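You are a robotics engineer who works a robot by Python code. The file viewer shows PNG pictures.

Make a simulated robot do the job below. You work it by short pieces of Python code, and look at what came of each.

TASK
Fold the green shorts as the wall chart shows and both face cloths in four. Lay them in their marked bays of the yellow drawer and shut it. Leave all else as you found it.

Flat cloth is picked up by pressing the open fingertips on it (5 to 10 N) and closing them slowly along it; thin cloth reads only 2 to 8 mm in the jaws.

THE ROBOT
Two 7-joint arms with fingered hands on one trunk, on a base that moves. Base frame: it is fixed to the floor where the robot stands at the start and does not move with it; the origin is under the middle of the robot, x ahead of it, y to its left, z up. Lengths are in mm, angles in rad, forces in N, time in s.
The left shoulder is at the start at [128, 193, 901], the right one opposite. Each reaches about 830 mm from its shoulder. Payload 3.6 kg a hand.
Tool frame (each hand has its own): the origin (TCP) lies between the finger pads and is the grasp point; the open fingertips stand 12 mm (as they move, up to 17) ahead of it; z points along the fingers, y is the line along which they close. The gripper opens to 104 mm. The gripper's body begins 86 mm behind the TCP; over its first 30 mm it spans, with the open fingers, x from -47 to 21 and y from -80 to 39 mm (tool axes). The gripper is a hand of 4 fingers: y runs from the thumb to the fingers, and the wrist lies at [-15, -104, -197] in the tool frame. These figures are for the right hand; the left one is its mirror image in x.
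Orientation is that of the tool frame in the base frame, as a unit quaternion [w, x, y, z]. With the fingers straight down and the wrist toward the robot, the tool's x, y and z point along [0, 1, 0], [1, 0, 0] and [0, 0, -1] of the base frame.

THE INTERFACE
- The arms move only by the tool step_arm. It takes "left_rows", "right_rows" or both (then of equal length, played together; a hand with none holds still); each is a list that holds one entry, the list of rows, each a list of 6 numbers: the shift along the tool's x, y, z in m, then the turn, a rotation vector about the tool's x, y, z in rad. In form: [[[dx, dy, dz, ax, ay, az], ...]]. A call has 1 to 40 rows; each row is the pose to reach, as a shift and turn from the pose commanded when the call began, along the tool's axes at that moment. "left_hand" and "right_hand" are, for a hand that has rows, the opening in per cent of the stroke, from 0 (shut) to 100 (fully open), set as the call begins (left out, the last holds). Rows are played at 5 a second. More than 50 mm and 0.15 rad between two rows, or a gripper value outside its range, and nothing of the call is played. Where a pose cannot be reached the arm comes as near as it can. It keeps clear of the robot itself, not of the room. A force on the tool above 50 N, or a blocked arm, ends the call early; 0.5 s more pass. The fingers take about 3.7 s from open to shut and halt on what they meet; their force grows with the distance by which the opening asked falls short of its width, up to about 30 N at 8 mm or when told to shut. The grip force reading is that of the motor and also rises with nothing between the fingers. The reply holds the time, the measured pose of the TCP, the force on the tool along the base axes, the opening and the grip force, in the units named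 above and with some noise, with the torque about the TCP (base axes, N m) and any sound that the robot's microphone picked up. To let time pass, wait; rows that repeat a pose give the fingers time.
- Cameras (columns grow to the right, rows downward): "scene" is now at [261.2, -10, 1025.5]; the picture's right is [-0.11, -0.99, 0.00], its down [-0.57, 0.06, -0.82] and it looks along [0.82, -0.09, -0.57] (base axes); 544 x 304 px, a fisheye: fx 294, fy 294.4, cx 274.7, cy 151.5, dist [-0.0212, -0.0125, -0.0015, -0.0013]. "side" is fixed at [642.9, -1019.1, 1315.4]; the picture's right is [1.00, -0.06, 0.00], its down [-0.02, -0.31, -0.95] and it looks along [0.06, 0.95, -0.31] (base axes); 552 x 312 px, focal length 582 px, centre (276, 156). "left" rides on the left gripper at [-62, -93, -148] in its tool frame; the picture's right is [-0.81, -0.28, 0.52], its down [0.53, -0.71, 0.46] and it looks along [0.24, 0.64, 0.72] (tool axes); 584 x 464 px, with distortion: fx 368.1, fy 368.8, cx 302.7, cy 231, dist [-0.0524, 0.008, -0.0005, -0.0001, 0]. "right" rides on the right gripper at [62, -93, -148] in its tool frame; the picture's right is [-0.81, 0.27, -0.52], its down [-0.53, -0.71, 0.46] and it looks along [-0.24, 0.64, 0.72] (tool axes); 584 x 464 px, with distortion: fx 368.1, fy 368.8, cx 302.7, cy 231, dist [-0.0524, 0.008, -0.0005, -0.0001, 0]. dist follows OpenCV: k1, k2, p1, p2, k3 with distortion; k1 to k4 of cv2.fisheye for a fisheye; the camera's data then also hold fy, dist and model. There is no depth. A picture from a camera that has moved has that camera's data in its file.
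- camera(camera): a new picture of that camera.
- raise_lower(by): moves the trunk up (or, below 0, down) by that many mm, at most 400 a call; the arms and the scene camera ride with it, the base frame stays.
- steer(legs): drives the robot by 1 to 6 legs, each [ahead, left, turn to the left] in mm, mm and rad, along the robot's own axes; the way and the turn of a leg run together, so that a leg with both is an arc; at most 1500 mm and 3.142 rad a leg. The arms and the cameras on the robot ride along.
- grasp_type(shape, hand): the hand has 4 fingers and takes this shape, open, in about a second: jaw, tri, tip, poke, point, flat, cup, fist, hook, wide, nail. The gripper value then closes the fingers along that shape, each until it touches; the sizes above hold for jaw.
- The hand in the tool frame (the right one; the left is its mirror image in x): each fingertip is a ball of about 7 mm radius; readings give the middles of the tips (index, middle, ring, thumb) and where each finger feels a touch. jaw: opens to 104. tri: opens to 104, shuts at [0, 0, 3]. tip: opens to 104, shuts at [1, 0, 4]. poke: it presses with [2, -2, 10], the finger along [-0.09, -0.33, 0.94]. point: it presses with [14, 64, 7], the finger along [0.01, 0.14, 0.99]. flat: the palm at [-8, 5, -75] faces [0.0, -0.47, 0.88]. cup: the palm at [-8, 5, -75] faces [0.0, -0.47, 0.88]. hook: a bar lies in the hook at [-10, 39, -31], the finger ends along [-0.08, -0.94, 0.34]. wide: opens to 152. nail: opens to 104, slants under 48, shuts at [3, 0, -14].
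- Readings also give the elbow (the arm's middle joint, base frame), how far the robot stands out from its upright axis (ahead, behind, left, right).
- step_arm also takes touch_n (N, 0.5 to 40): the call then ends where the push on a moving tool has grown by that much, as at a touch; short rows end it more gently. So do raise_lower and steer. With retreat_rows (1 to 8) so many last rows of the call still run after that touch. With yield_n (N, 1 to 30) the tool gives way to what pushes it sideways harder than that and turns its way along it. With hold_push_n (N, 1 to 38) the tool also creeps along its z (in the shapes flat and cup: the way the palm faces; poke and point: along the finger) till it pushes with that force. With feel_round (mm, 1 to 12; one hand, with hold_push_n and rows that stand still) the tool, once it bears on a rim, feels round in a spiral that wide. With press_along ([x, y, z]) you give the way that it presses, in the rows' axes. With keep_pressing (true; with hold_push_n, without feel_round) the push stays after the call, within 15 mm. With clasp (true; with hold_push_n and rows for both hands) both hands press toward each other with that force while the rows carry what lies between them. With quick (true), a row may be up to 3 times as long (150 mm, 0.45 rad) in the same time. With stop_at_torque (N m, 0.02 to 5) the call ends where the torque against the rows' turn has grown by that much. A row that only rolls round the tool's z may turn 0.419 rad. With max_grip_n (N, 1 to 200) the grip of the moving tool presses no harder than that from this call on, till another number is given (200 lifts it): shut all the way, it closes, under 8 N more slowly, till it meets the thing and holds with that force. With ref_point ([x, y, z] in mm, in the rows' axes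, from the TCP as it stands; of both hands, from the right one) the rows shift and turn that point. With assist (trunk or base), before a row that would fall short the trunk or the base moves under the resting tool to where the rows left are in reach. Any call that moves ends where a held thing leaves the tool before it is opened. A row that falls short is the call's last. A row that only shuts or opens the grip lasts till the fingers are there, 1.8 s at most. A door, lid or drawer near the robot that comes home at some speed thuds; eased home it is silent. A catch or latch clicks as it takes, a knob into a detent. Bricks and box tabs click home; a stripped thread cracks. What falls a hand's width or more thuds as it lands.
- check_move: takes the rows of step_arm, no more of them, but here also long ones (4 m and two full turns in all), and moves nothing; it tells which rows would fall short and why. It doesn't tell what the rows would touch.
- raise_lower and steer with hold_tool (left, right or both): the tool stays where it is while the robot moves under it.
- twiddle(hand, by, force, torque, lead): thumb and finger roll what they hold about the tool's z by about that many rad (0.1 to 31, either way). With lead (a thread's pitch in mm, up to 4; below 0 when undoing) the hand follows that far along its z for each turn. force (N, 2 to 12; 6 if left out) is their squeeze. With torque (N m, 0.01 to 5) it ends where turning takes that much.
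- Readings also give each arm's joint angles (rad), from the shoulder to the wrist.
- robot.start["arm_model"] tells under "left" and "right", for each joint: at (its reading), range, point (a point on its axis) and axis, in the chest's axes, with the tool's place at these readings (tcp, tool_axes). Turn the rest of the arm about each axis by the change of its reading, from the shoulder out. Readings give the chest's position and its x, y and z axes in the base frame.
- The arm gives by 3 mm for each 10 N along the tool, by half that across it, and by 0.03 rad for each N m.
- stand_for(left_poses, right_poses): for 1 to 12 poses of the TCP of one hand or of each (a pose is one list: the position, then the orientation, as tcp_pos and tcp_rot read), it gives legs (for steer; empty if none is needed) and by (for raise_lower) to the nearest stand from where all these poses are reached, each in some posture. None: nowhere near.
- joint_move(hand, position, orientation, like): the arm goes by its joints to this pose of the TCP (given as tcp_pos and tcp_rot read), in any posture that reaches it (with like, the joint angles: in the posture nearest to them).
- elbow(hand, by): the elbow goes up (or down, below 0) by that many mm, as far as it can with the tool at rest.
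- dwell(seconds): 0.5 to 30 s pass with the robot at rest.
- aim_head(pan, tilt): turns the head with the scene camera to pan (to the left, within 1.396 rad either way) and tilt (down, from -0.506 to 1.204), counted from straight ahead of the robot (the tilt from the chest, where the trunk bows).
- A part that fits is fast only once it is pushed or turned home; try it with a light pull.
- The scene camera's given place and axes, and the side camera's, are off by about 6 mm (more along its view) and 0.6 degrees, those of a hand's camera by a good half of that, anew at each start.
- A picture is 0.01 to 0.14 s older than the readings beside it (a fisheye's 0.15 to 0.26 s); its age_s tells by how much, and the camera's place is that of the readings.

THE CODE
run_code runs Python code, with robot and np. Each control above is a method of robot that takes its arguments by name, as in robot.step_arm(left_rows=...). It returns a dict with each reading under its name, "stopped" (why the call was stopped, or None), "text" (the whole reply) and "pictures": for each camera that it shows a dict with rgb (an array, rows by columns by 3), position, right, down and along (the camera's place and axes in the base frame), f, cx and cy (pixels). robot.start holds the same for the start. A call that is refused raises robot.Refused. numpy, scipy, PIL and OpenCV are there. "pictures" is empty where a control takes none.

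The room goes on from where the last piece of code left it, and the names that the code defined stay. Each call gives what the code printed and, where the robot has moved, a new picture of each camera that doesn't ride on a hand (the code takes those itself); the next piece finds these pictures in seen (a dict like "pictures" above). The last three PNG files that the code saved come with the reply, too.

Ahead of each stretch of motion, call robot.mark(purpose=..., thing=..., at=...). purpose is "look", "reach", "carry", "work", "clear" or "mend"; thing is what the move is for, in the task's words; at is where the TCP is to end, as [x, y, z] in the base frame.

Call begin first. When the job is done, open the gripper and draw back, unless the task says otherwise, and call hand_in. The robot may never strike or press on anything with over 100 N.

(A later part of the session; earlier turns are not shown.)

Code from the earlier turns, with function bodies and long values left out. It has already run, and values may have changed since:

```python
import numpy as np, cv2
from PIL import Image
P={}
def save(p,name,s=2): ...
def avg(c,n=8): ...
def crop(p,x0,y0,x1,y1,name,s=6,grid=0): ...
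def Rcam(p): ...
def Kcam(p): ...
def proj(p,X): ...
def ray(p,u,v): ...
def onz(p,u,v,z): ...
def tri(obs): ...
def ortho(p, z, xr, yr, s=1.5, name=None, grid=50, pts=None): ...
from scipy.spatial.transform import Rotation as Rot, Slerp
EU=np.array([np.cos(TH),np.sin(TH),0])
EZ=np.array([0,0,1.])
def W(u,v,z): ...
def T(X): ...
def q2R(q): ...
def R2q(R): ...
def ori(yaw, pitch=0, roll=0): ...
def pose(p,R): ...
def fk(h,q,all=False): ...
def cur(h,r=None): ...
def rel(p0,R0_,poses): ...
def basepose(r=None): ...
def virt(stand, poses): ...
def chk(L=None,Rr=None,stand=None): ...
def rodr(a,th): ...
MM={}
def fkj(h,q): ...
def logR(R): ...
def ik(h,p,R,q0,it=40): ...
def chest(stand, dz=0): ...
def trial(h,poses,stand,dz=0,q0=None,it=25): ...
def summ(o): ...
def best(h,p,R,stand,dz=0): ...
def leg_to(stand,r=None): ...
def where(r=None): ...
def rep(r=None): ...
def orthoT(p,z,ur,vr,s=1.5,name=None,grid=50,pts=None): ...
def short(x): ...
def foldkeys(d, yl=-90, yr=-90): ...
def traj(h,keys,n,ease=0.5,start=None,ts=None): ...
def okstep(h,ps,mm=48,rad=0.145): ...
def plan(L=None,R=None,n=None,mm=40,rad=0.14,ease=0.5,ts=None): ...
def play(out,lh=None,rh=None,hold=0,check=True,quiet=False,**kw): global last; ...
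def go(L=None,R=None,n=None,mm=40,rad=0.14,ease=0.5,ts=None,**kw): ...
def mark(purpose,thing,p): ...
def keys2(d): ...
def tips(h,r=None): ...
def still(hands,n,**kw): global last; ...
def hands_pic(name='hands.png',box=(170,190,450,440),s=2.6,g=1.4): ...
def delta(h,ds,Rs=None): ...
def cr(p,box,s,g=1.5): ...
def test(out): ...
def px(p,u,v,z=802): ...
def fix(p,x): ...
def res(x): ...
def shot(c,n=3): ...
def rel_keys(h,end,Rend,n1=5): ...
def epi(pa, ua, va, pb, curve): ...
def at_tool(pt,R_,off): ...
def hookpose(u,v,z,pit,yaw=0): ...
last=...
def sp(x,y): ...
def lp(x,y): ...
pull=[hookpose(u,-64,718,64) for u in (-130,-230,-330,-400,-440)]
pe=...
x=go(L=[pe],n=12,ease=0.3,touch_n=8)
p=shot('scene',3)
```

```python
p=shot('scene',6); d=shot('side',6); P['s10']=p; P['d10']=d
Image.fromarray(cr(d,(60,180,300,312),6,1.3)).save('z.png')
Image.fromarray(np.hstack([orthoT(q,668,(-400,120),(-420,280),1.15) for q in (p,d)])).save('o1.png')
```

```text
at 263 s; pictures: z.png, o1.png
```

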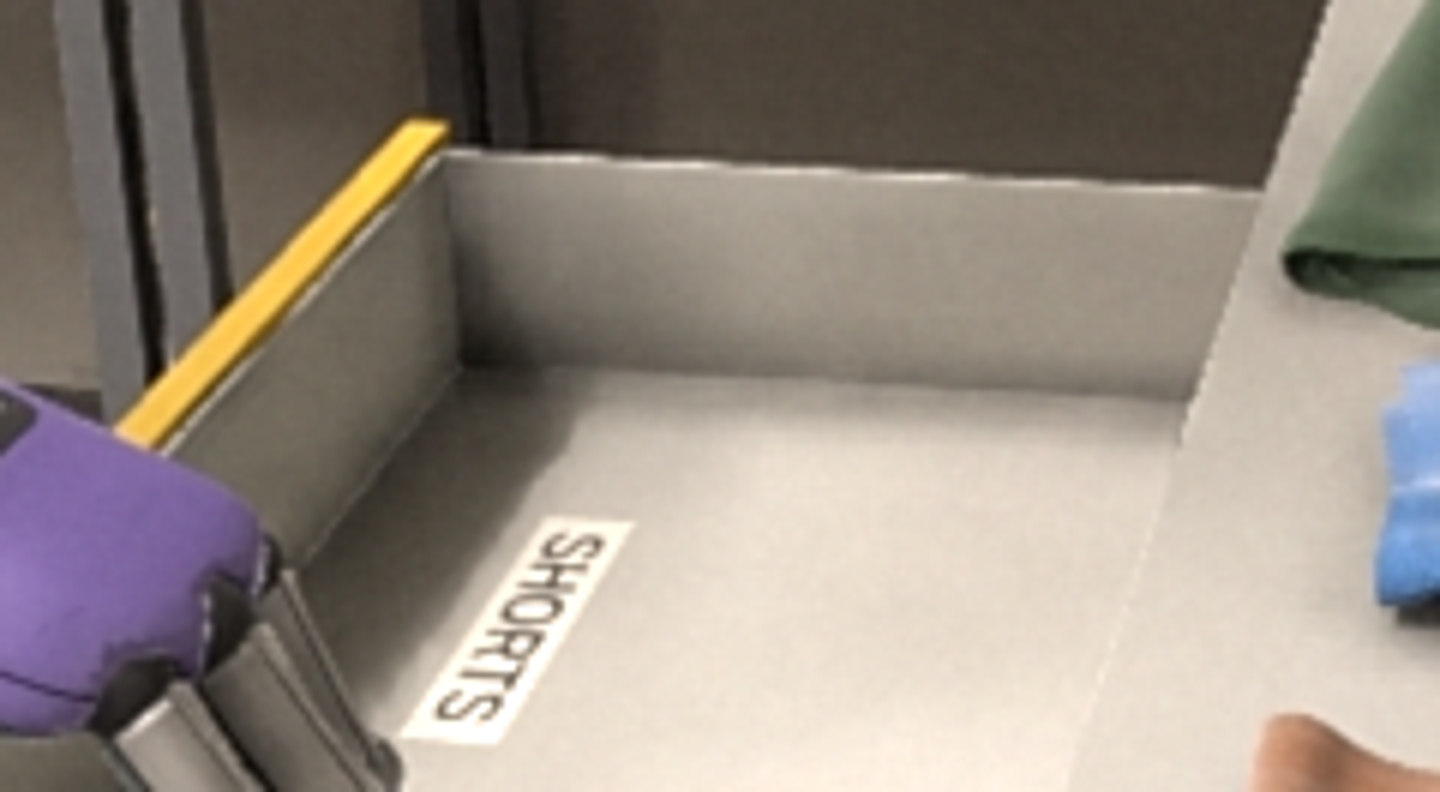

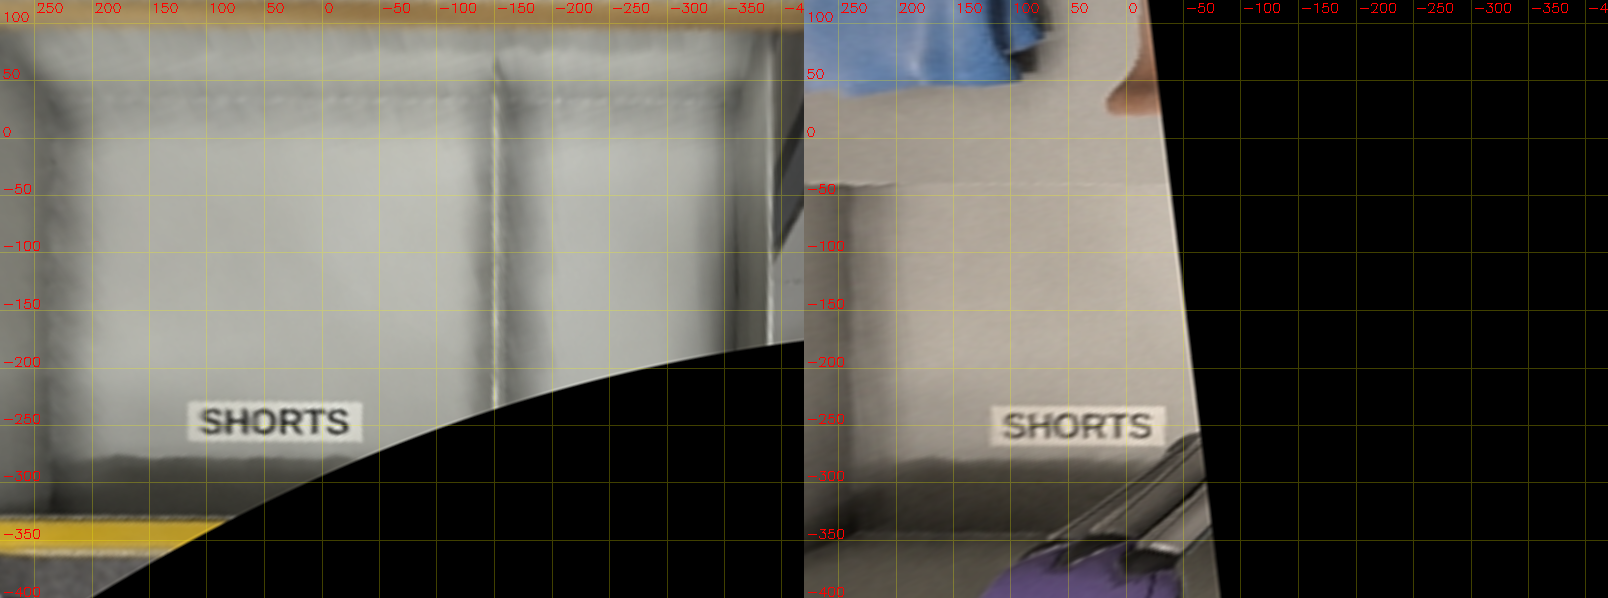

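```python
DU=-368  # drawer travel
def boxes():
    return {'table':((0,620),(-461,735),(770,800)),'front':((DU+4,DU+26),(-378,250),(665,769)),'wallL':((DU+20,40),(237,243),(665,761)),'wallR':((DU+20,40),(-368,-362),(665,761)),
            'floor':((DU+20,40),(-368,243),(660,669)),'back':((DU+401,DU+407),(-368,243),(665,761)),'div':((DU+20,DU+401),(-158,-152),(665,712)),'handle':((DU-38,DU+4),(-140,13),(710,722))}
def hand_pts(h,w=60):
    sg=1 if h=='right' else -1; a=w/2
    pts=[((0,-a-7,3),8),((0,-a*0.75-17,-25),11),((0,-a*0.4-38,-55),16),((0,-55,-85),22),((-13,-40,-110),36),((-13,0,-100),28),((-13,25,-85),22),((62,-93,-148),22),((30,-85,-150),14),((-15,-75,-150),42),((-15,-104,-197),52)]
    for x in (6,-11,-28): pts+=[((x,a+7,3),8),((x,a*0.75+24,-22),10),((x,a*0.4+42,-48),10)]
    return np.array([(sg*q[0],q[1],q[2]) for q,_ in pts],float),np.array([r for _,r in pts],float)
def clear(h,poses,w=60,skip=(),arm=None):
    Pt,Rd=hand_pts(h,w); out={}
    for i,(p_,R_) in enumerate(poses):
        X=T(Pt@R_.T+p_); rd=Rd
        if arm is not None:
            e=arm[i][3]; X=np.vstack([X,T(np.linspace(e[3],e[5],6))]); rd=np.r_[Rd,[58]*6]
        for k,b in boxes().items():
            if k in skip: continue
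            b=np.array(b,float); dd=np.linalg.norm(np.maximum(np.maximum(b[:,0]-X,X-b[:,1]),0),axis=1)-rd
            if k not in out or dd.min()<out[k][0]: out[k]=(round(float(dd.min())),i,int(dd.argmin()))
    return {k:v for k,v in out.items() if v[0]<45}
pl,Rl=cur('left')
for ks in ([(pl+42*EZ-4*EU,Rl),(W(-385,-70,790),ori(-8,60)),(W(-300,-80,850),ori(-30,48)),(W(-170,-130,890),ori(-60,22)),(W(-40,-230,905),ori(-88,0))],
           [(pl+42*EZ-4*EU,Rl),(W(-385,-60,790),ori(-15,60)),(W(-320,-60,850),ori(-45,48)),(W(-200,-120,890),ori(-70,22)),(W(-40,-230,905),ori(-88,0))]):
    o=plan(L=ks); a=trial('left',o['left'],where(),it=10)
    print(len(o['left']),test(o)[:200],clear('left',o['left'][3:],40,arm=a[3:]))
```

```text
20 left hand would fall short: row 8, 9, 10, 11, 12, 13, 14, 15, 16, 17, 18, 19, 20 (row 8: joint 4 at its end (1 is at the shoulder); short by 23.0 mm and 0.087 rad; another posture of the arm reaches {'front': (20, 2, 0), 'handle': (20, 0, 0)}
21 left hand would fall short: row 21 (row 21: joint 2 at its end (1 is at the shoulder); short by 8.0 mm and 0.017 rad; another posture of the arm reaches the last pose; with assist the robot looks fo {'front': (13, 0, 17), 'handle': (11, 0, 0)}
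at 263 s; pictures: scene, side
```

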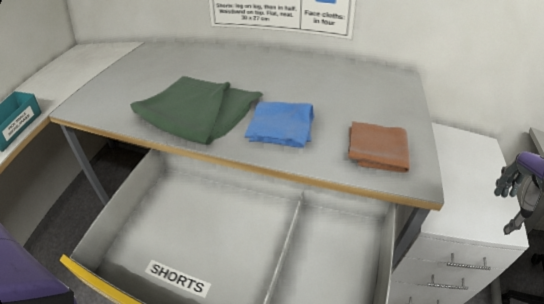

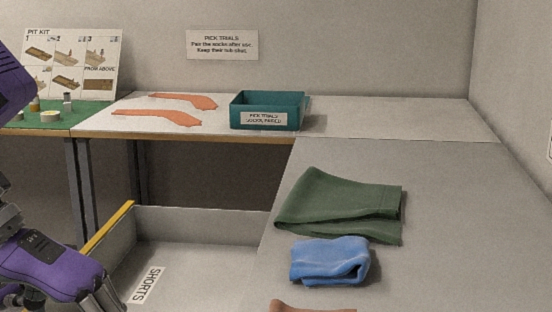

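```python
rep()
ps=shot('scene'); pd=shot('side')
save(ps,'a.png',2.2); save(pd,'b.png',2.2)
orthoT(ps,815,(-60,380),(-460,420),1.4,'c.png')
```

```text
t 262.7 stopped None base (-597.4, -250.1, -0.1) chest 1117.5
  left uvz [-389.6  -74.2  668.4] yaw -0 zax [ 0.9   0.01 -0.44] F [3.0, -1.2, -0.4] w 39.9 gf 0.0 q [-0.342, 0.363, -0.407, 1.62, 0.525, 1.234, -0.429]
  right uvz [-112.4 -513.   930.1] yaw -0 zax [ 0.05 -0.   -1.  ] F [0.3, 0.0, -0.2] w 57.4 gf 0.0 q [2.604, 1.328, -2.032, 2.286, -2.101, 1.117, -2.046]
  left_touch : [[-7.5, 39.1, -25.3], None, [29.4, 38.6, -24.9], None]
at 263 s; pictures: a.png, b.png, c.png
```

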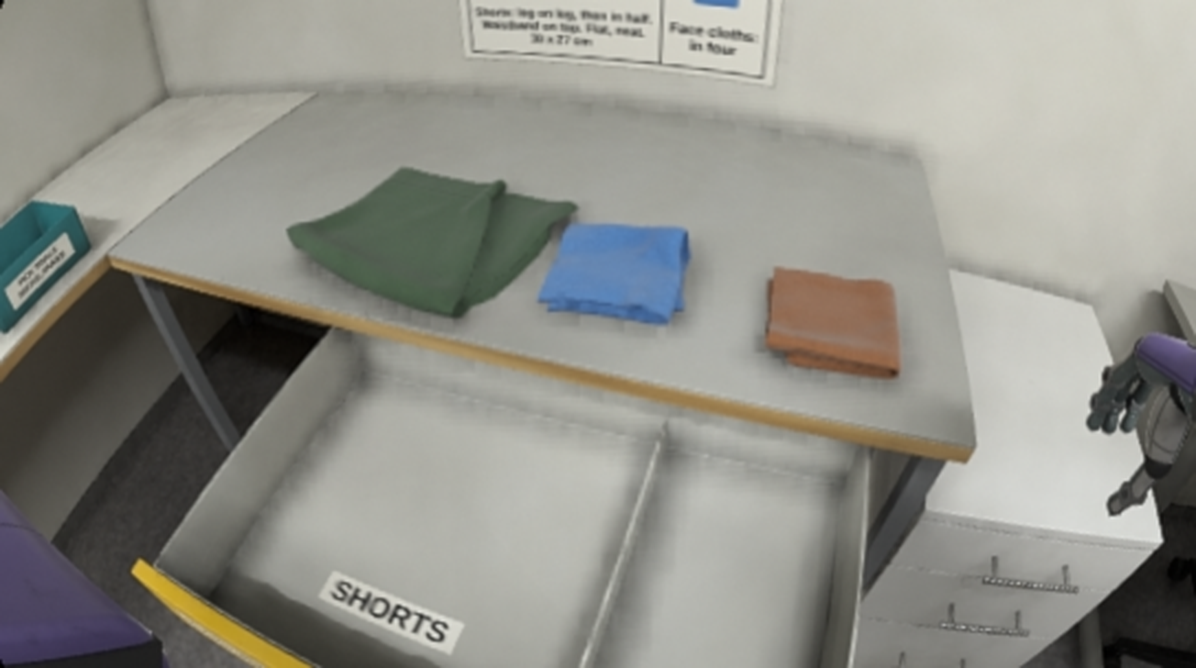

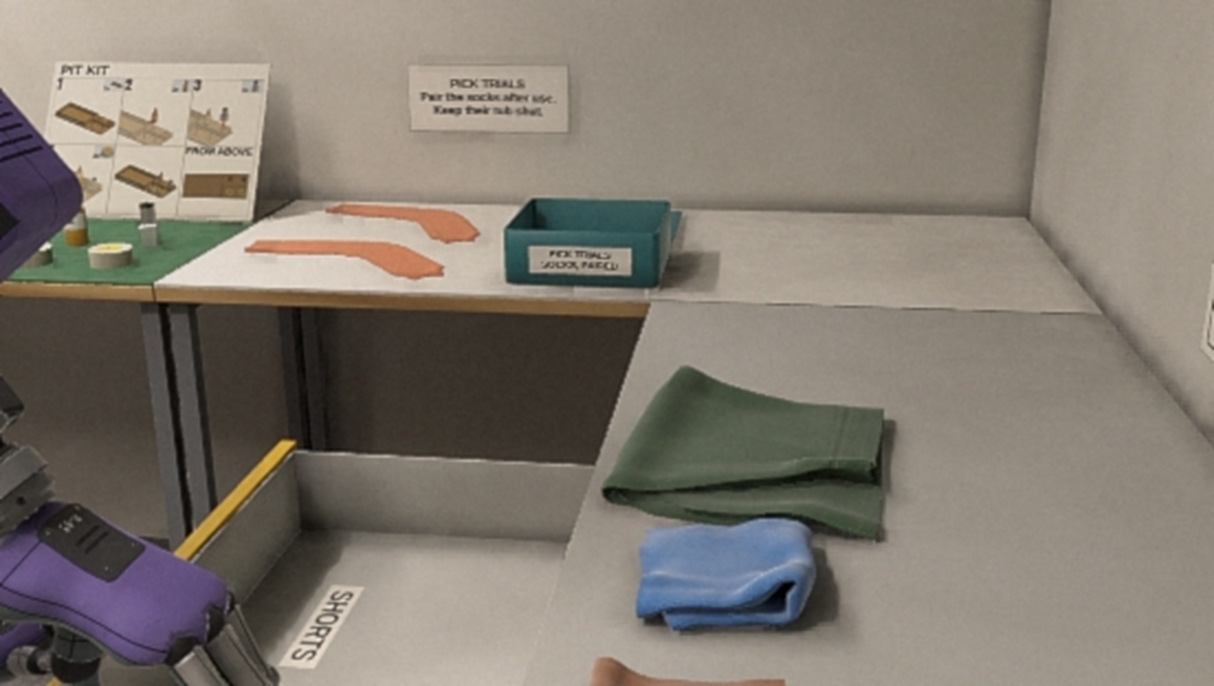

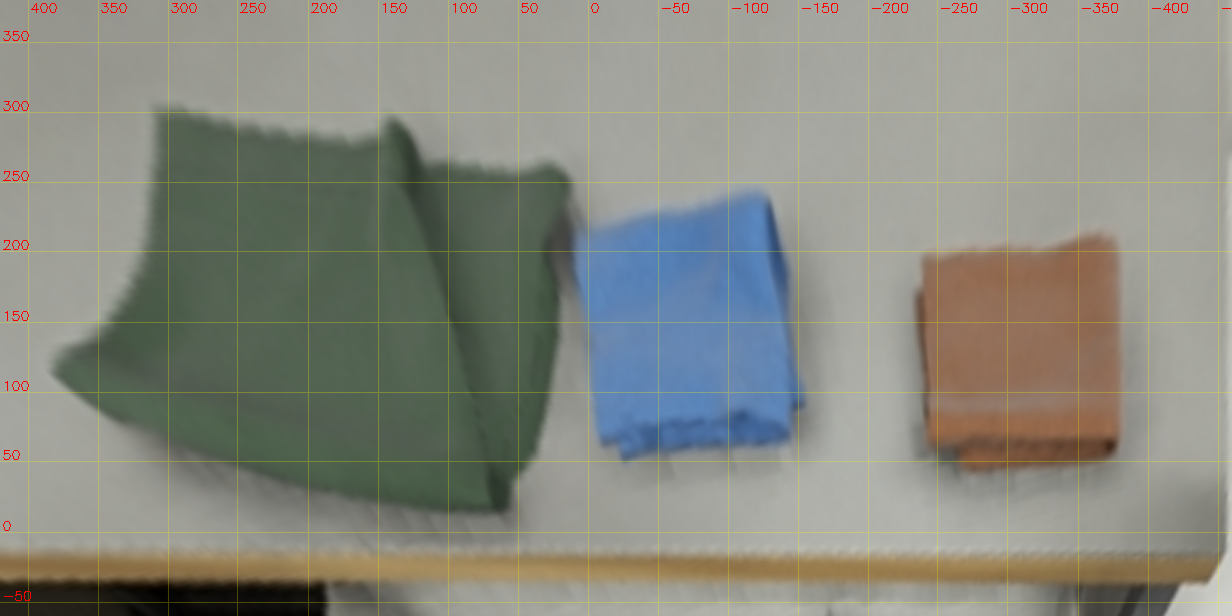

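```python
qL=np.array(last['left_joint angles'])
pl,Rl=cur('left')
keys=[(pl+42*EZ-4*EU,Rl),(W(-385,-60,790),ori(-15,60)),(W(-320,-60,850),ori(-45,48)),(W(-200,-110,890),ori(-68,22)),(W(-50,-190,905),ori(-85,3))]
out=plan(L=keys,mm=42)
print(len(out['left']),test(out))
o=trial('left',out['left'],where()); print(summ(o)); qe=o[-1][0]; print(qe.round(2))
print(clear('left',out['left'],40,arm=o))
def seq(keys,step=40):
    ps=[keys[0]]
    for a,b in zip(keys[:-1],keys[1:]):
        n=int(max(np.linalg.norm(b[0]-a[0])/step,np.linalg.norm(logR(a[1].T@b[1]))/0.2,1))
        S=Slerp([0,1],Rot.from_matrix([a[1],b[1]]))
        ps+=[(a[0]+(b[0]-a[0])*t,S(t).as_matrix()) for t in np.arange(1,n+1)/n]
    return ps
for st in [(-597,-250,0),(-540,-250,0),(-510,-250,0),(-480,-250,0)]:
    ks=[(W(60,-230,900),ori(-88)),(W(125,-303,830),ori(-90)),(W(125,-303,900),ori(-90)),(W(-90,-261,880),ori(-90)),(W(-90,-261,690),ori(-90)),(W(-90,-261,880),ori(-90)),(W(140,-70,880),ori(0)),(W(140,-70,830),ori(0)),(W(140,-70,900),ori(0)),(W(-100,-200,890),ori(-70)),(W(-250,-261,820),ori(-90)),(W(-250,-261,690),ori(-90))]
    ps_=seq(ks,70); o=trial('left',ps_,st,q0=qe); print(st,summ(o))
```

```text
20 OK
0.75 0.69 0.56 0.42 0.31 0.22 0.15 0.10 0.08 0.05 0.03 0.04 0.09 0.19 0.30 0.42 0.34 0.23 0.14 0.07
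[-0.73  2.49  1.11  1.55 -0.75  0.81  2.17]
{'front': (4, 2, 17), 'floor': (44, 0, 11), 'handle': (-8, 0, 11)}
(-597, -250, 0)    X    X    X    X    X    X    X    X    X    X 0.00 0.02    X    X    X    X    X    X    X    X    X    X    X    X 0.06 0.03    X    X
(-540, -250, 0)    X    X    X    X    X 0.03    X    X    X 0.03 0.07    X    X    X    X    X    X 0.03 0.07 0.15 0.21 0.25 0.26 0.27 0.25 0.19 0.06    X
(-510, -250, 0)    X    X    X    X    X 0.05 0.00    X 0.01 0.05 0.03    X    X    X    X 0.02 0.11 0.10 0.14 0.21 0.26 0.29 0.31 0.30 0.25 0.08    X    X
(-480, -250, 0)    X    X    X    X    X 0.07 0.03    X 0.03 0.08    X    X    X    X    X    X    X    X    X    X    X    X    X    X    X    X    X    X
at 263 s; pictures: scene, side
```

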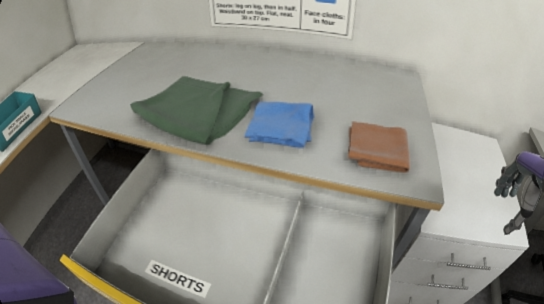

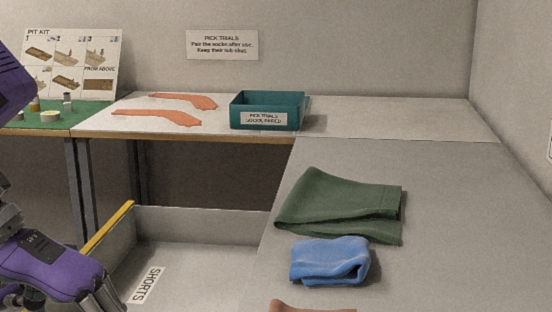

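```python
print(MM['left']['lo'],MM['left']['hi']); print(MM['right']['lo'],MM['right']['hi'])
rng=np.random.default_rng(0)
def sols(h,pose,stand,dz=0,n=16):
    c,C=chest(stand,dz); m=MM[h]; res=[]
    for i in range(n):
        q0=m['lo']+(m['hi']-m['lo'])*(0.15+0.7*rng.random(7))
        q,e,mg,pts=ik(h,C.T@(pose[0]-c),C.T@pose[1],q0,60)
        if e<2 and not any(np.abs(q-r[0]).max()<0.6 for r in res): res.append((q,mg,T(pts@C.T+c)[3]))
    return sorted(res,key=lambda r:-r[1])
import time; t0=time.time()
st=(-480,-250,0)
for nm,pose in [('or -90',(W(125,-303,830),ori(-90))),('or 0',(W(125,-303,830),ori(0))),('back -90',(W(-90,-261,690),ori(-90))),('front -90',(W(-250,-261,690),ori(-90))),('blue 0',(W(140,-70,830),ori(0)))]:
    print(nm)
    for q,mg,el in sols('left',pose,st,n=10): print('   ',q.round(2),round(mg,2),el.round())
print(time.time()-t0)
```

```text
[-1.15 -0.4  -2.57  0.03 -2.86 -2.01 -3.  ] [2.97 2.57 2.57 2.51 2.86 2.01 3.  ]
[-1.15 -0.4  -2.57  0.03 -2.86 -2.01 -3.  ] [2.97 2.57 2.57 2.51 2.86 2.01 3.  ]
or -90
    [ 2.2   0.15 -2.04  0.94 -0.61  0.88  1.98] 0.52 [ -85.  -37. 1112.]
    [ 1.73  0.12 -0.96  0.94  1.43 -1.34 -0.94] 0.52 [-104.  -45.  998.]
    [ 1.71  0.11 -0.92  0.94 -1.75  1.36  2.19] 0.51 [-105.  -48.  994.]
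    [ 1.55 -0.11 -0.36  0.94  0.85 -1.63 -1.08] 0.29 [-124. -102.  959.]
or 0
    [ 1.87  0.2  -1.47  1.47  0.69 -1.4   1.3 ] 0.6 [ -96.  -23. 1029.]
    [ 2.12  0.19 -1.8   1.47 -2.23  1.21 -1.65] 0.59 [ -86.  -27. 1094.]
    [ 1.39 -0.03 -0.77  1.47  0.1  -1.63  0.77] 0.37 [-154.  -88.  911.]
back -90
    [ 0.91  0.4  -0.75  1.88  0.97 -1.35 -0.72] 0.64 [-276.   45.  836.]
    [ 0.86  0.34 -0.67  1.88 -2.22  1.41  2.37] 0.59 [-288.   29.  825.]
    [ 2.2   0.35 -2.45  1.88 -2.01  0.1  -2.92] 0.08 [ -97.   33. 1104.]
front -90
    [ 0.44  0.45 -0.75  2.33 -2.51  1.39  2.52] 0.18 [-412.   61.  816.]
    [ 0.26  0.23 -0.55  2.34  0.56 -1.56 -0.87] 0.18 [-464.    0.  806.]
    [ 1.38  0.73 -1.76  2.34  0.58 -0.86  0.17] 0.18 [-218.  129.  930.]
    [ 1.71  0.63 -2.11  2.33 -2.71  0.72 -2.62] 0.15 [-161.  107.  982.]
blue 0
    [ 1.93  0.81 -1.53  1.7   0.86 -1.1   1.05] 0.81 [-167.  150. 1059.]
    [ 2.22  0.78 -1.94  1.7  -2.18  0.93 -1.93] 0.63 [-156.  143. 1116.]
    [ 1.14  0.04 -0.03  1.7   0.04 -1.64  0.04] 0.37 [-202.  -46.  862.]
    [-0.8   2.41  1.02  1.7   1.   -0.84  1.29] 0.16 [-151.  133. 1143.]
    [ 1.21 -0.35  0.36  1.7   2.82  1.57  2.76] 0.05 [-197. -154.  886.]
0.5882482528686523
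at 263 s; pictures: none, as the robot has not moved
```

```python
c,C=chest(where()); 
_,_,pts,_=fkj('left',qL); print(T(pts@C.T+c).round())
V={
'A':[(pl+42*EZ-4*EU,Rl),(W(-385,-60,790),ori(0,55)),(W(-300,-50,835),ori(0,45)),(W(-150,-55,880),ori(0,25)),(W(30,-70,905),ori(0,0))],
'B':[(pl+42*EZ-4*EU,Rl),(W(-385,-40,792),ori(-10,50)),(W(-310,10,830),ori(-15,35)),(W(-160,0,875),ori(-12,18)),(W(30,-70,905),ori(0,0))],
'C':[(pl+42*EZ-4*EU,Rl),(W(-385,-60,785),ori(0,68)),(W(-300,-50,830),ori(0,72)),(W(-150,-55,875),ori(0,45)),(W(30,-70,905),ori(0,0))],
'D':[(pl+42*EZ-4*EU,Rl),(W(-385,-40,788),ori(-12,62)),(W(-310,20,835),ori(-25,55)),(W(-160,20,875),ori(-20,30)),(W(30,-70,905),ori(0,0))],
'E':[(pl+42*EZ-4*EU,Rl),(W(-385,-60,785),ori(0,72)),(W(-300,-60,845),ori(0,85)),(W(-150,-65,895),ori(0,55)),(W(30,-70,905),ori(0,0))],
}
for k,keys in V.items():
    out=plan(L=keys,mm=42); o=trial('left',out['left'],where())
    print(k,len(out['left']),test(out)); print('  ',summ(o)); print('  ',o[-1][0].round(2),T(o[-1][3][3]).round(),clear('left',out['left'][3:],40,arm=o[3:]))
```

```text
[[-514. -126. 1106.]
 [-514.  -58. 1106.]
 [-583.  -24. 1052.]
 [-730.   43.  902.]
 [-706.   17.  813.]
 [-610.  -59.  660.]
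 [-556.  -59.  670.]]
A 19 left hand would fall short: row 7, 8, 9, 10, 11, 12, 13, 14, 15, 16, 17, 18, 19 (row 7: joint 4 at its end (1 is at the shoulder); short by 7.0 mm and 0.017 rad; another posture of the arm reaches t
   0.76 0.70 0.58 0.41 0.25 0.11    X    X    X    X    X    X    X    X    X    X    X    X    X
   [ 1.3  -0.06  0.07  1.73  2.86  1.8  -3.  ] [-283.  -74.  896.] {'front': (0, 11, 20), 'handle': (5, 0, 0)}
B 21 left hand would fall short: row 8, 9, 10, 11, 12, 13, 14, 15, 16, 17, 18, 19, 20, 21 (row 8: joint 4 at its end (1 is at the shoulder); short by 10.0 mm and 0.035 rad; another posture of the arm rea
   0.76 0.71 0.60 0.45 0.30 0.17 0.06    X    X    X    X    X    X 0.07 0.17 0.28 0.40 0.48 0.48 0.49 0.50
   [ 1.63  0.68 -0.85  1.7   0.75 -1.5   0.73] [-280.  120.  998.] {'front': (2, 0, 17), 'handle': (-6, 0, 0)}
C 21 left hand would fall short: row 11, 12, 13, 14, 15, 16, 17, 18, 19, 20, 21 (row 11: the arm would meet the robot's body; short by 32.0 mm and 0.087 rad; another posture of the arm reaches the last p
   0.76 0.70 0.63 0.53 0.44 0.37 0.31 0.26 0.12 0.01    X    X    X    X    X    X    X    X    X    X    X
   [ 1.3  -0.06  0.07  1.73  2.86  1.8  -3.  ] [-283.  -74.  896.] {'front': (-1, 12, 20), 'handle': (2, 0, 0)}
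D 20 OK
   0.76 0.70 0.61 0.49 0.39 0.31 0.20 0.19 0.17 0.09 0.06 0.07 0.11 0.17 0.26 0.36 0.48 0.59 0.55 0.53
   [ 1.66  0.7  -0.91  1.7   0.78 -1.48  0.76] [-280.  125. 1007.] {'front': (6, 0, 17), 'handle': (2, 0, 0)}
E 22 left hand would fall short: row 11, 12, 13, 14, 15, 16, 17, 18, 19, 20, 21, 22 (row 11: the arm would meet the robot's body; short by 6.0 mm and 0.017 rad; another posture of the arm reaches the las
   0.75 0.70 0.64 0.56 0.49 0.44 0.41 0.36 0.21 0.09 0.00    X    X 0.02 0.09 0.19 0.30 0.40 0.34 0.32 0.31 0.33
   [ 1.42  0.46 -0.47  1.7   0.5  -1.68  0.49] [-280.   67.  939.] {'front': (6, 13, 20), 'handle': (6, 0, 0)}
at 263 s; pictures: scene, side
```

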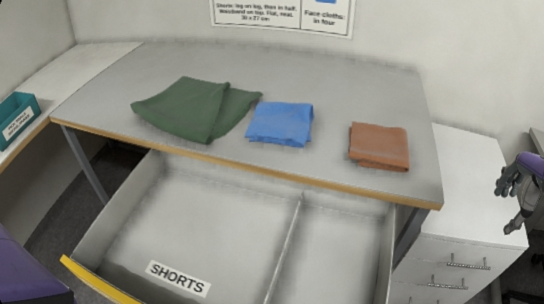

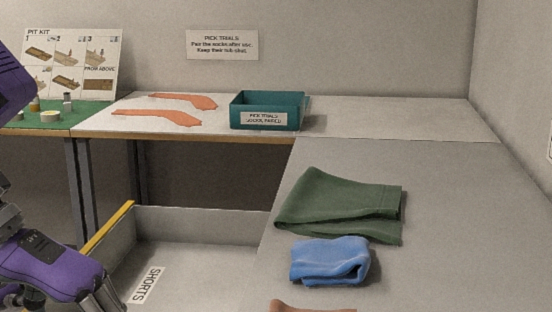

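```python
print(last['left_fingertips'])
ft=np.array(last['left_fingertips'],float)
def hook_clear(poses,arm):
    Pt=[(f,8) for f in ft]+[((x,y,z),10) for x in (-6,11,28) for y,z in ((45,-13),(62,-28),(60,-50),(45,-70))]+[((0,-30,-75),22),((-30,-20,-60),14),((13,-40,-110),36),((13,0,-100),28),((-62,-93,-148),22),((15,-75,-150),42),((15,-104,-197),52)]
    Q=np.array([p for p,_ in Pt],float); rd0=np.array([r for _,r in Pt],float)
    for i,(p_,R_) in enumerate(poses):
        X=T(Q@R_.T+p_); e=arm[i][3]; X=np.vstack([X,T(np.linspace(e[3],e[5],6))]); rd=np.r_[rd0,[58]*6]; s=''
        for k in ('front','handle','wallL','table'):
            b=np.array(boxes()[k],float); dd=np.linalg.norm(np.maximum(np.maximum(b[:,0]-X,X-b[:,1]),0),axis=1)-rd
            if dd.min()<60: s+=f' {k} {dd.min():.0f}({dd.argmin()})'
        print(i,T(p_).round(),s)
keysD=[(pl+42*EZ-4*EU,Rl),(W(-388,-40,790),ori(-12,62)),(W(-315,25,840),ori(-26,55)),(W(-160,25,880),ori(-21,30)),(W(30,-70,905),ori(0,0))]
out=plan(L=keysD,mm=42); o=trial('left',out['left'],where()); print(test(out),summ(o)); hook_clear([(pl,Rl)]+out['left'],[o[0]]+o)
```

```text
[[-7.5, 33.4, -17.5], [10.1, 37.3, -9.9], [27.9, 31.1, -15.2], [-49.1, 48.2, -41.8]]
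OK 0.76 0.70 0.60 0.48 0.38 0.30 0.15 0.18 0.17 0.10 0.07 0.08 0.12 0.18 0.26 0.37 0.30 0.27 0.23 0.18
0 [-390.  -74.  668.]  front 8(4) handle -10(4)
1 [-392.  -74.  686.]  front 10(4) handle -8(2)
2 [-394.  -74.  706.]  front 12(4) handle 11(2)
3 [-393.  -71.  731.]  front 11(12) handle 36(2)
4 [-392.  -59.  759.]  front 25(1) handle 55(17)
5 [-389.  -44.  785.]  front 46(2)
6 [-379.  -25.  805.] 
7 [-356.    2.  822.] 
8 [-324.   22.  836.] 
9 [-290.   28.  849.] 
10 [-252.   30.  860.] 
11 [-212.   29.  870.] 
12 [-173.   26.  878.] 
13 [-139.   22.  884.] 
14 [-107.   12.  889.] 
15 [-76.  -0. 894.] 
16 [-49. -15. 898.] 
17 [-24. -30. 901.] 
18 [ -3. -45. 903.] 
19 [ 15. -58. 904.] 
20 [ 30. -70. 905.]
at 263 s; pictures: scene, side
```

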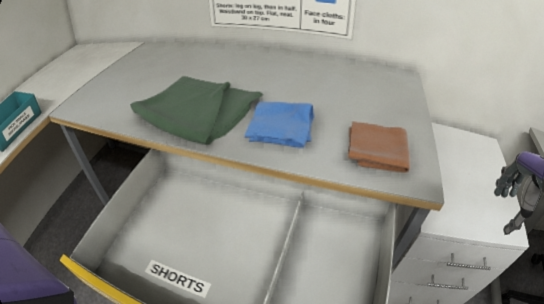

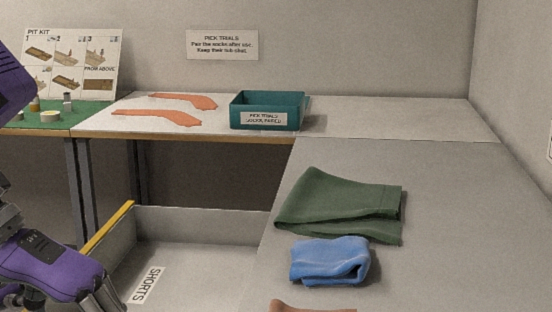

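```python
keysD=[(pl+42*EZ-4*EU,Rl),(W(-388,-45,790),ori(-11,62)),(W(-330,10,845),ori(-22,56))]
out=plan(L=keysD,mm=36); o=trial('left',out['left'],where()); print(test(out),summ(o),o[-1][0].round(2)); hook_clear(out['left'],o)
q1=o[-1][0]
for st in [(-540,-250,0),(-520,-250,0),(-500,-250,0)]:
    o1=trial('left',[(W(135,-68,880),ori(0))],st,q0=[1.93,0.81,-1.53,1.7,0.86,-1.1,1.05]); q2=o1[0][0]; print(st,q2.round(2))
    ks=[(W(135,-68,880),ori(0)),(W(135,-68,825),ori(0)),(W(135,-68,900),ori(0)),(W(-100,-200,890),ori(-55)),(W(-250,-261,820),ori(-90)),(W(-250,-261,690),ori(-90)),(W(-250,-261,820),ori(-90)),(W(-50,-290,890),ori(-90)),(W(125,-303,880),ori(-90)),(W(125,-303,825),ori(-90)),(W(125,-303,900),ori(-90)),(W(-90,-261,880),ori(-90)),(W(-90,-261,690),ori(-90))]
    ps_=seq(ks,70); o=trial('left',ps_,st,q0=q2); print(summ(o)); print([ (T(x[3][3]).round().tolist()) for x in o[::4]]); print(clear('left',ps_,60,arm=o))
    c,C=chest(st)
    pp=[]
    for t in np.linspace(0,1,11):
        P_,RT,pts,J=fkj('left',q1+(q2-q1)*t); pp.append((T(C@P_+c).round().tolist(),T(C@pts[3]+c).round()[2],T(C@pts[5]+c).round()[2]))
    print(pp)
```

```text
OK 0.76 0.70 0.59 0.46 0.35 0.26 0.18 0.13 0.18 [-0.97  0.77  0.4   2.34  0.56  0.74  0.01]
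0 [-392.  -74.  684.]  front 10(4) handle -8(0)
1 [-394.  -74.  706.]  front 12(4) handle 11(2)
2 [-393.  -70.  734.]  front 12(12) handle 38(2)
3 [-392.  -59.  764.]  front 29(1) handle 59(17)
4 [-388.  -45.  791.]  front 51(2)
5 [-378.  -30.  811.] 
6 [-361.  -15.  828.] 
7 [-344.   -1.  838.] 
8 [-330.   10.  845.] 
(-540, -250, 0) [ 2.    0.7  -1.46  1.45  1.   -1.13  0.85]
0.87 0.96 0.82 0.79 0.58 0.41 0.27 0.18 0.11 0.06 0.32 0.06 0.28 0.53 0.82 0.70    X    X    X 0.67 0.80 0.61 0.69 0.87
[[-201.0, 120.0, 1072.0], [-236.0, 162.0, 1069.0], [-238.0, 152.0, 1027.0], [-214.0, 119.0, 1018.0], [-158.0, -151.0, 1099.0], [-174.0, 58.0, 1038.0]]
{'table': (14, 1, 0), 'wallR': (37, 10, 13), 'floor': (10, 10, 0)}
[([-273.0, 11.0, 845.0], np.float64(1070.0), np.float64(869.0)), ([-236.0, -2.0, 798.0], np.float64(1006.0), np.float64(832.0)), ([-192.0, -30.0, 760.0], np.float64(948.0), np.float64(804.0)), ([-146.0, -71.0, 734.0], np.float64(903.0), np.float64(789.0)), ([-100.0, -116.0, 720.0], np.float64(874.0), np.float64(789.0)), ([-59.0, -156.0, 717.0], np.float64(864.0), np.float64(804.0)), ([-20.0, -182.0, 723.0], np.float64(874.0), np.float64(834.0)), ([19.0, -188.0, 737.0], np.float64(902.0), np.float64(877.0)), ([59.0, -170.0, 764.0], np.float64(948.0), np.float64(932.0)), ([101.0, -129.0, 809.0], np.float64(1008.0), np.float64(998.0)), ([135.0, -68.0, 880.0], np.float64(1076.0), np.float64(1077.0))]
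(-520, -250, 0) [ 2.    0.75 -1.46  1.56  0.98 -1.15  0.9 ]
0.84 0.93 0.80 0.70 0.50 0.33 0.19 0.10 0.04 0.00 0.27 0.00 0.21 0.45 0.73 0.75 0.40 0.34 0.40 0.73 0.84 0.53 0.61 0.79
[[-191.0, 133.0, 1072.0], [-225.0, 170.0, 1070.0], [-220.0, 153.0, 1026.0], [-196.0, 121.0, 1017.0], [-127.0, -86.0, 1075.0], [-158.0, 70.0, 1041.0]]
{'table': (14, 1, 0), 'wallR': (37, 10, 13), 'floor': (10, 10, 0)}
[([-253.0, 11.0, 845.0], np.float64(1070.0), np.float64(869.0)), ([-215.0, -6.0, 802.0], np.float64(1006.0), np.float64(834.0)), ([-172.0, -38.0, 767.0], np.float64(950.0), np.float64(809.0)), ([-127.0, -80.0, 745.0], np.float64(906.0), np.float64(798.0)), ([-84.0, -124.0, 735.0], np.float64(878.0), np.float64(800.0)), ([-46.0, -163.0, 733.0], np.float64(869.0), np.float64(817.0)), ([-10.0, -187.0, 738.0], np.float64(879.0), np.float64(848.0)), ([26.0, -191.0, 751.0], np.float64(908.0), np.float64(889.0)), ([64.0, -172.0, 774.0], np.float64(953.0), np.float64(942.0)), ([102.0, -129.0, 816.0], np.float64(1010.0), np.float64(1004.0)), ([135.0, -68.0, 880.0], np.float64(1076.0), np.float64(1077.0))]
(-500, -250, 0) [ 1.99  0.8  -1.46  1.66  0.96 -1.18  0.96]
0.82 0.89 0.77 0.61 0.41 0.25 0.12 0.03    X    X 0.22    X 0.14 0.37 0.64 0.79 0.52 0.49 0.52 0.77 0.76 0.44 0.53 0.71
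[[-180.0, 145.0, 1072.0], [-213.0, 178.0, 1072.0], [-201.0, 154.0, 1024.0], [-177.0, 122.0, 1014.0], [-107.0, -48.0, 1063.0], [-143.0, 79.0, 1041.0]]
{'table': (14, 1, 0), 'wallR': (37, 10, 13), 'floor': (10, 10, 0)}
[([-233.0, 11.0, 845.0], np.float64(1070.0), np.float64(869.0)), ([-195.0, -10.0, 805.0], np.float64(1007.0), np.float64(836.0)), ([-152.0, -44.0, 775.0], np.float64(951.0), np.float64(814.0)), ([-108.0, -87.0, 756.0], np.float64(908.0), np.float64(806.0)), ([-68.0, -132.0, 748.0], np.float64(882.0), np.float64(811.0)), ([-33.0, -169.0, 748.0], np.float64(874.0), np.float64(830.0)), ([-1.0, -191.0, 752.0], np.float64(884.0), np.float64(860.0)), ([32.0, -194.0, 763.0], np.float64(913.0), np.float64(901.0)), ([68.0, -173.0, 784.0], np.float64(957.0), np.float64(951.0)), ([104.0, -129.0, 821.0], np.float64(1013.0), np.float64(1010.0)), ([135.0, -68.0, 880.0], np.float64(1076.0), np.float64(1077.0))]
at 263 s; pictures: scene, side
```

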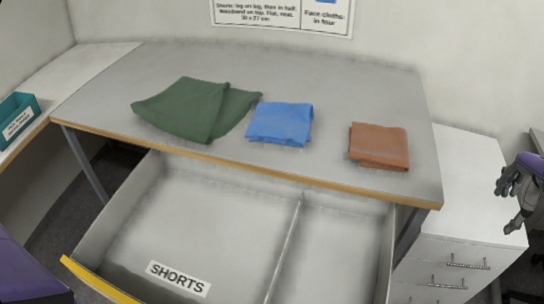

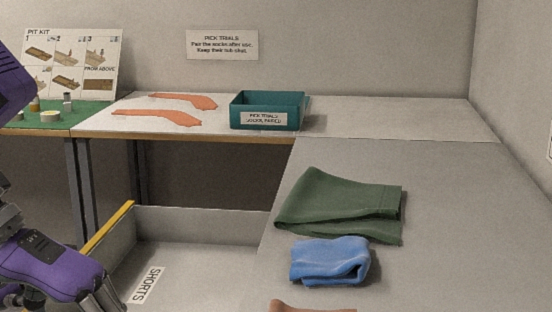

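```python
keysD=[(pl+42*EZ-4*EU,Rl),(W(-386,-40,789),ori(-12,62)),(W(-310,20,836),ori(-25,55)),(W(-160,20,877),ori(-20,30)),(W(45,-68,905),ori(0,0))]
out=plan(L=keysD,mm=42); o=trial('left',out['left'],where()); print(test(out),summ(o),o[-1][0].round(2))
mark('clear','yellow drawer handle',keysD[-1][0])
r=play(out)
if r is not None and r['stopped'] is None:
    mark('reach','blue face cloth',W(135,-68,830))
    last=robot.grasp_type(shape='jaw',hand='left'); rep()
```

```text
OK 0.75 0.70 0.60 0.48 0.38 0.30 0.18 0.20 0.15 0.08 0.05 0.08 0.12 0.20 0.30 0.41 0.53 0.59 0.56 0.55 [ 1.67  0.67 -0.9   1.63  0.77 -1.46  0.71]
t 267.2 stopped None base (-597.3, -250.1, -0.1) chest 1117.2
  left uvz [ 43.7 -70.4 907.2] yaw -0 zax [-0.  0. -1.] F [0.4, -0.5, -0.3] w 40.0 gf 0.0 q [1.517, 0.511, -0.602, 1.62, 0.588, -1.599, 0.541]
  right uvz [-112.2 -513.3  930. ] yaw -0 zax [ 0.05 -0.   -1.  ] F [0.3, 0.3, -0.5] w 57.4 gf 0.0 q [2.606, 1.328, -2.032, 2.286, -2.101, 1.119, -2.046]
t 268.1 stopped None base (-597.4, -250.1, -0.1) chest 1117.2
  left uvz [ 43.8 -69.9 907.3] yaw -0 zax [ 0.01  0.   -1.  ] F [0.1, -0.2, -0.1] w 99.0 gf 0.1 q [1.513, 0.515, -0.6, 1.625, 0.586, -1.592, 0.541]
  right uvz [-112.6 -512.9  930.2] yaw -0 zax [ 0.05 -0.   -1.  ] F [0.2, 0.0, -0.5] w 57.4 gf 0.0 q [2.606, 1.328, -2.032, 2.286, -2.1, 1.117, -2.047]
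at 268 s; pictures: scene, side
```

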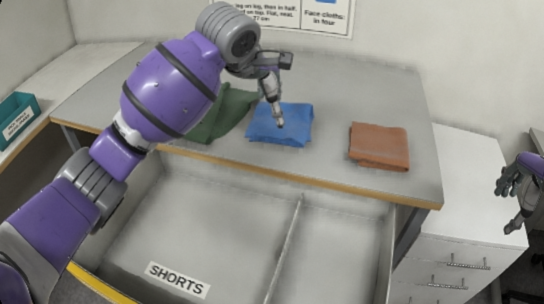

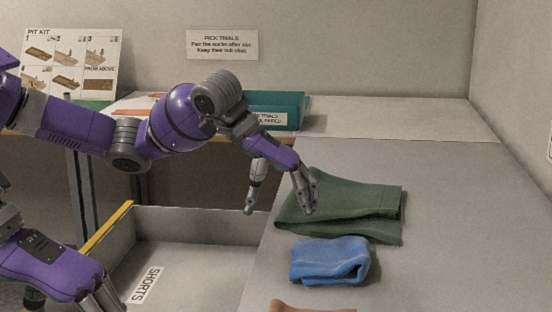

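```python
mark('reach','blue face cloth',W(116,-70,907))
last=robot.steer(legs=[leg_to((-525,-250,0))]); rep()
pL=shot('left'); pd=shot('side'); ps=shot('scene')
save(pL,'a.png',1.8)
im1=orthoT(pL,822,(0,300),(-220,80),2.2); im2=orthoT(ps,822,(0,300),(-220,80),2.2)
Image.fromarray(np.hstack([im1,im2])).save('b.png')
Image.fromarray(cr(pd,(240,130,430,312),5,1.3)).save('c.png')
```

```text
t 269.4 stopped None base (-524.8, -250.2, -0.1) chest 1117.2
  left uvz [117.  -68.6 906.8] yaw -0 zax [ 0.01  0.   -1.  ] F [-0.1, -0.1, 0.2] w 103.0 gf 0.1 q [1.513, 0.515, -0.6, 1.625, 0.586, -1.592, 0.541]
  right uvz [ -38.5 -512.   930. ] yaw 0 zax [ 0.05 -0.   -1.  ] F [0.1, 0.1, -0.2] w 57.4 gf 0.1 q [2.606, 1.328, -2.032, 2.286, -2.1, 1.117, -2.047]
at 269 s; pictures: scene, side, a.png, b.png, c.png
```

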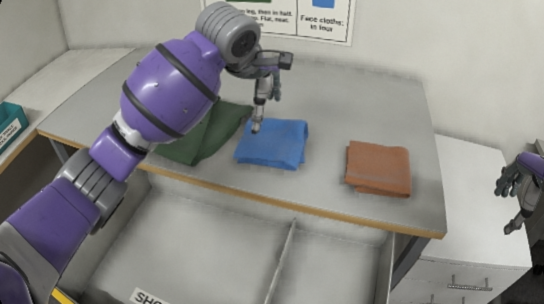

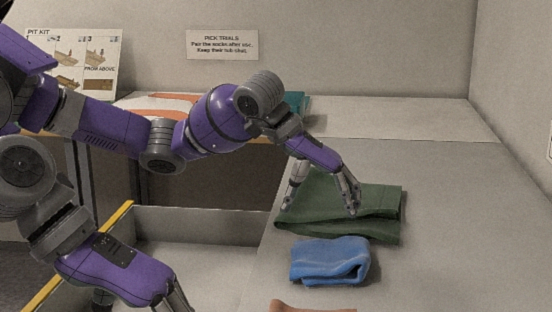

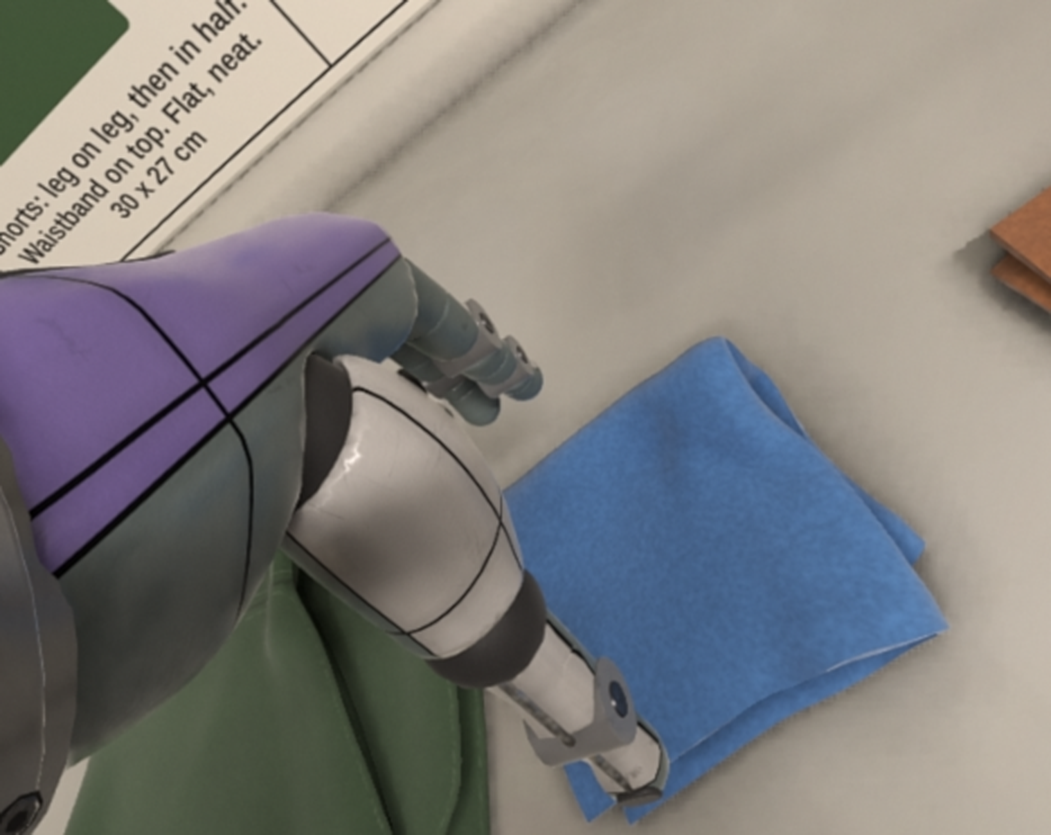

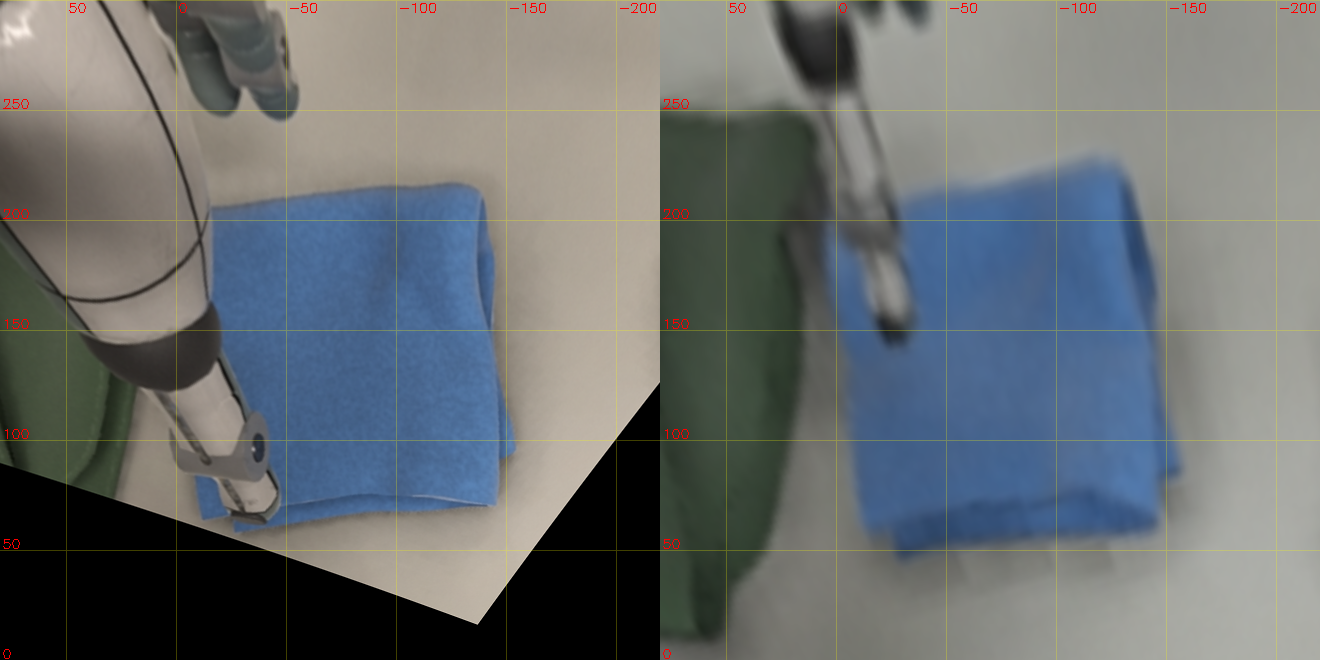

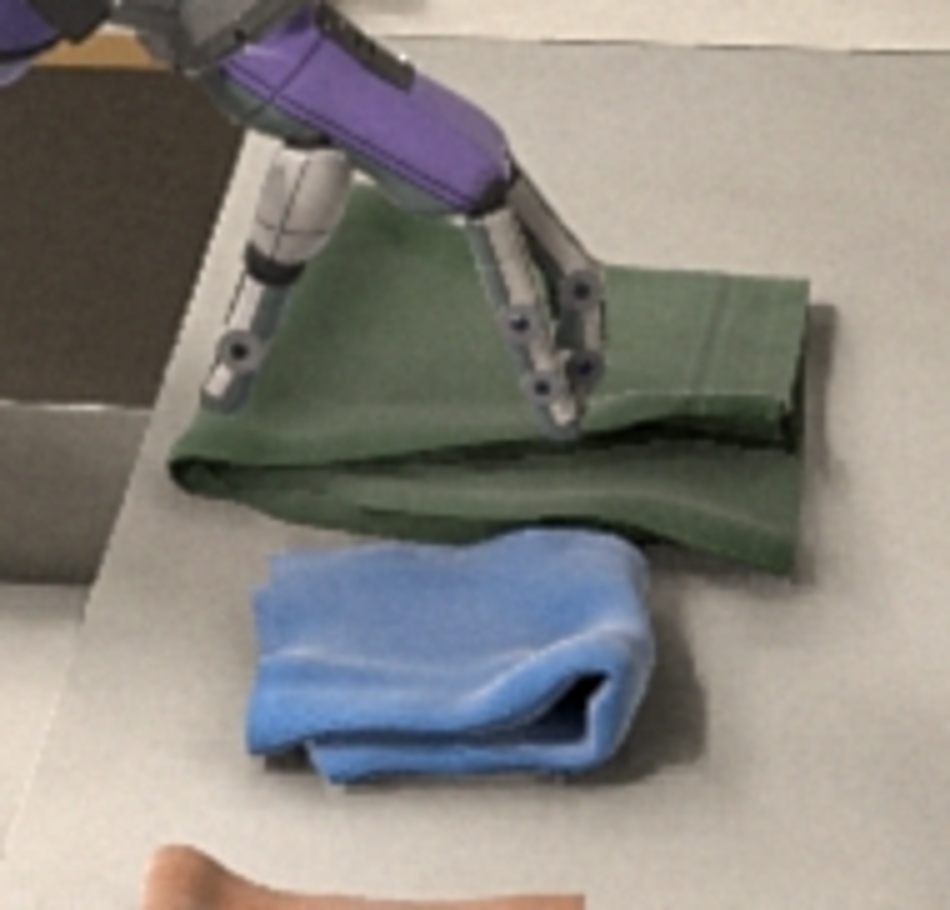

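```python
tgt=W(137,-76,825)
mark('reach','blue face cloth',W(137,-76,818))
r=go(L=[(W(133,-74,865),ori(2)),(tgt,ori(3))],n=8,lh=60)
if r is not None and r['stopped'] is None:
    still(['left'],7,hold_push_n=7)
    print(tips('left').round())
    pd=shot('side'); pL=shot('left')
    Image.fromarray(cr(pd,(240,130,430,312),5,1.3)).save('c.png'); save(pL,'a.png',1.8)
```

```text
t 271.4 stopped None base (-524.4, -250.2, -0.1) chest 1117.2
  left uvz [137.  -76.2 826. ] yaw 3 zax [ 0. -0. -1.] F [-0.1, 0.0, 1.6] w 63.0 gf 0.0 q [1.415, 0.452, -0.646, 1.477, 0.468, -1.407, 0.578]
  right uvz [ -38.8 -512.   930.3] yaw 0 zax [ 0.05 -0.   -1.  ] F [0.3, 0.0, -0.2] w 57.4 gf 0.0 q [2.606, 1.328, -2.032, 2.286, -2.1, 1.117, -2.047]
t 273.3 stopped None base (-524.4, -250.2, -0.1) chest 1117.3
  left uvz [137.4 -76.5 822.4] yaw 3 zax [ 0.01 -0.   -1.  ] F [-0.5, 0.8, 7.2] w 62.7 gf 0.1 q [1.408, 0.45, -0.648, 1.473, 0.459, -1.395, 0.578]
  right uvz [ -39.2 -512.1  930.5] yaw 0 zax [ 0.05 -0.   -1.  ] F [0.4, -0.1, -0.2] w 57.4 gf 0.0 q [2.606, 1.328, -2.032, 2.286, -2.1, 1.117, -2.047]
[[176. -80. 818.]
 [175. -63. 818.]
 [175. -48. 823.]
 [ 98. -78. 819.]]
at 273 s; pictures: scene, side, c.png, a.png
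```

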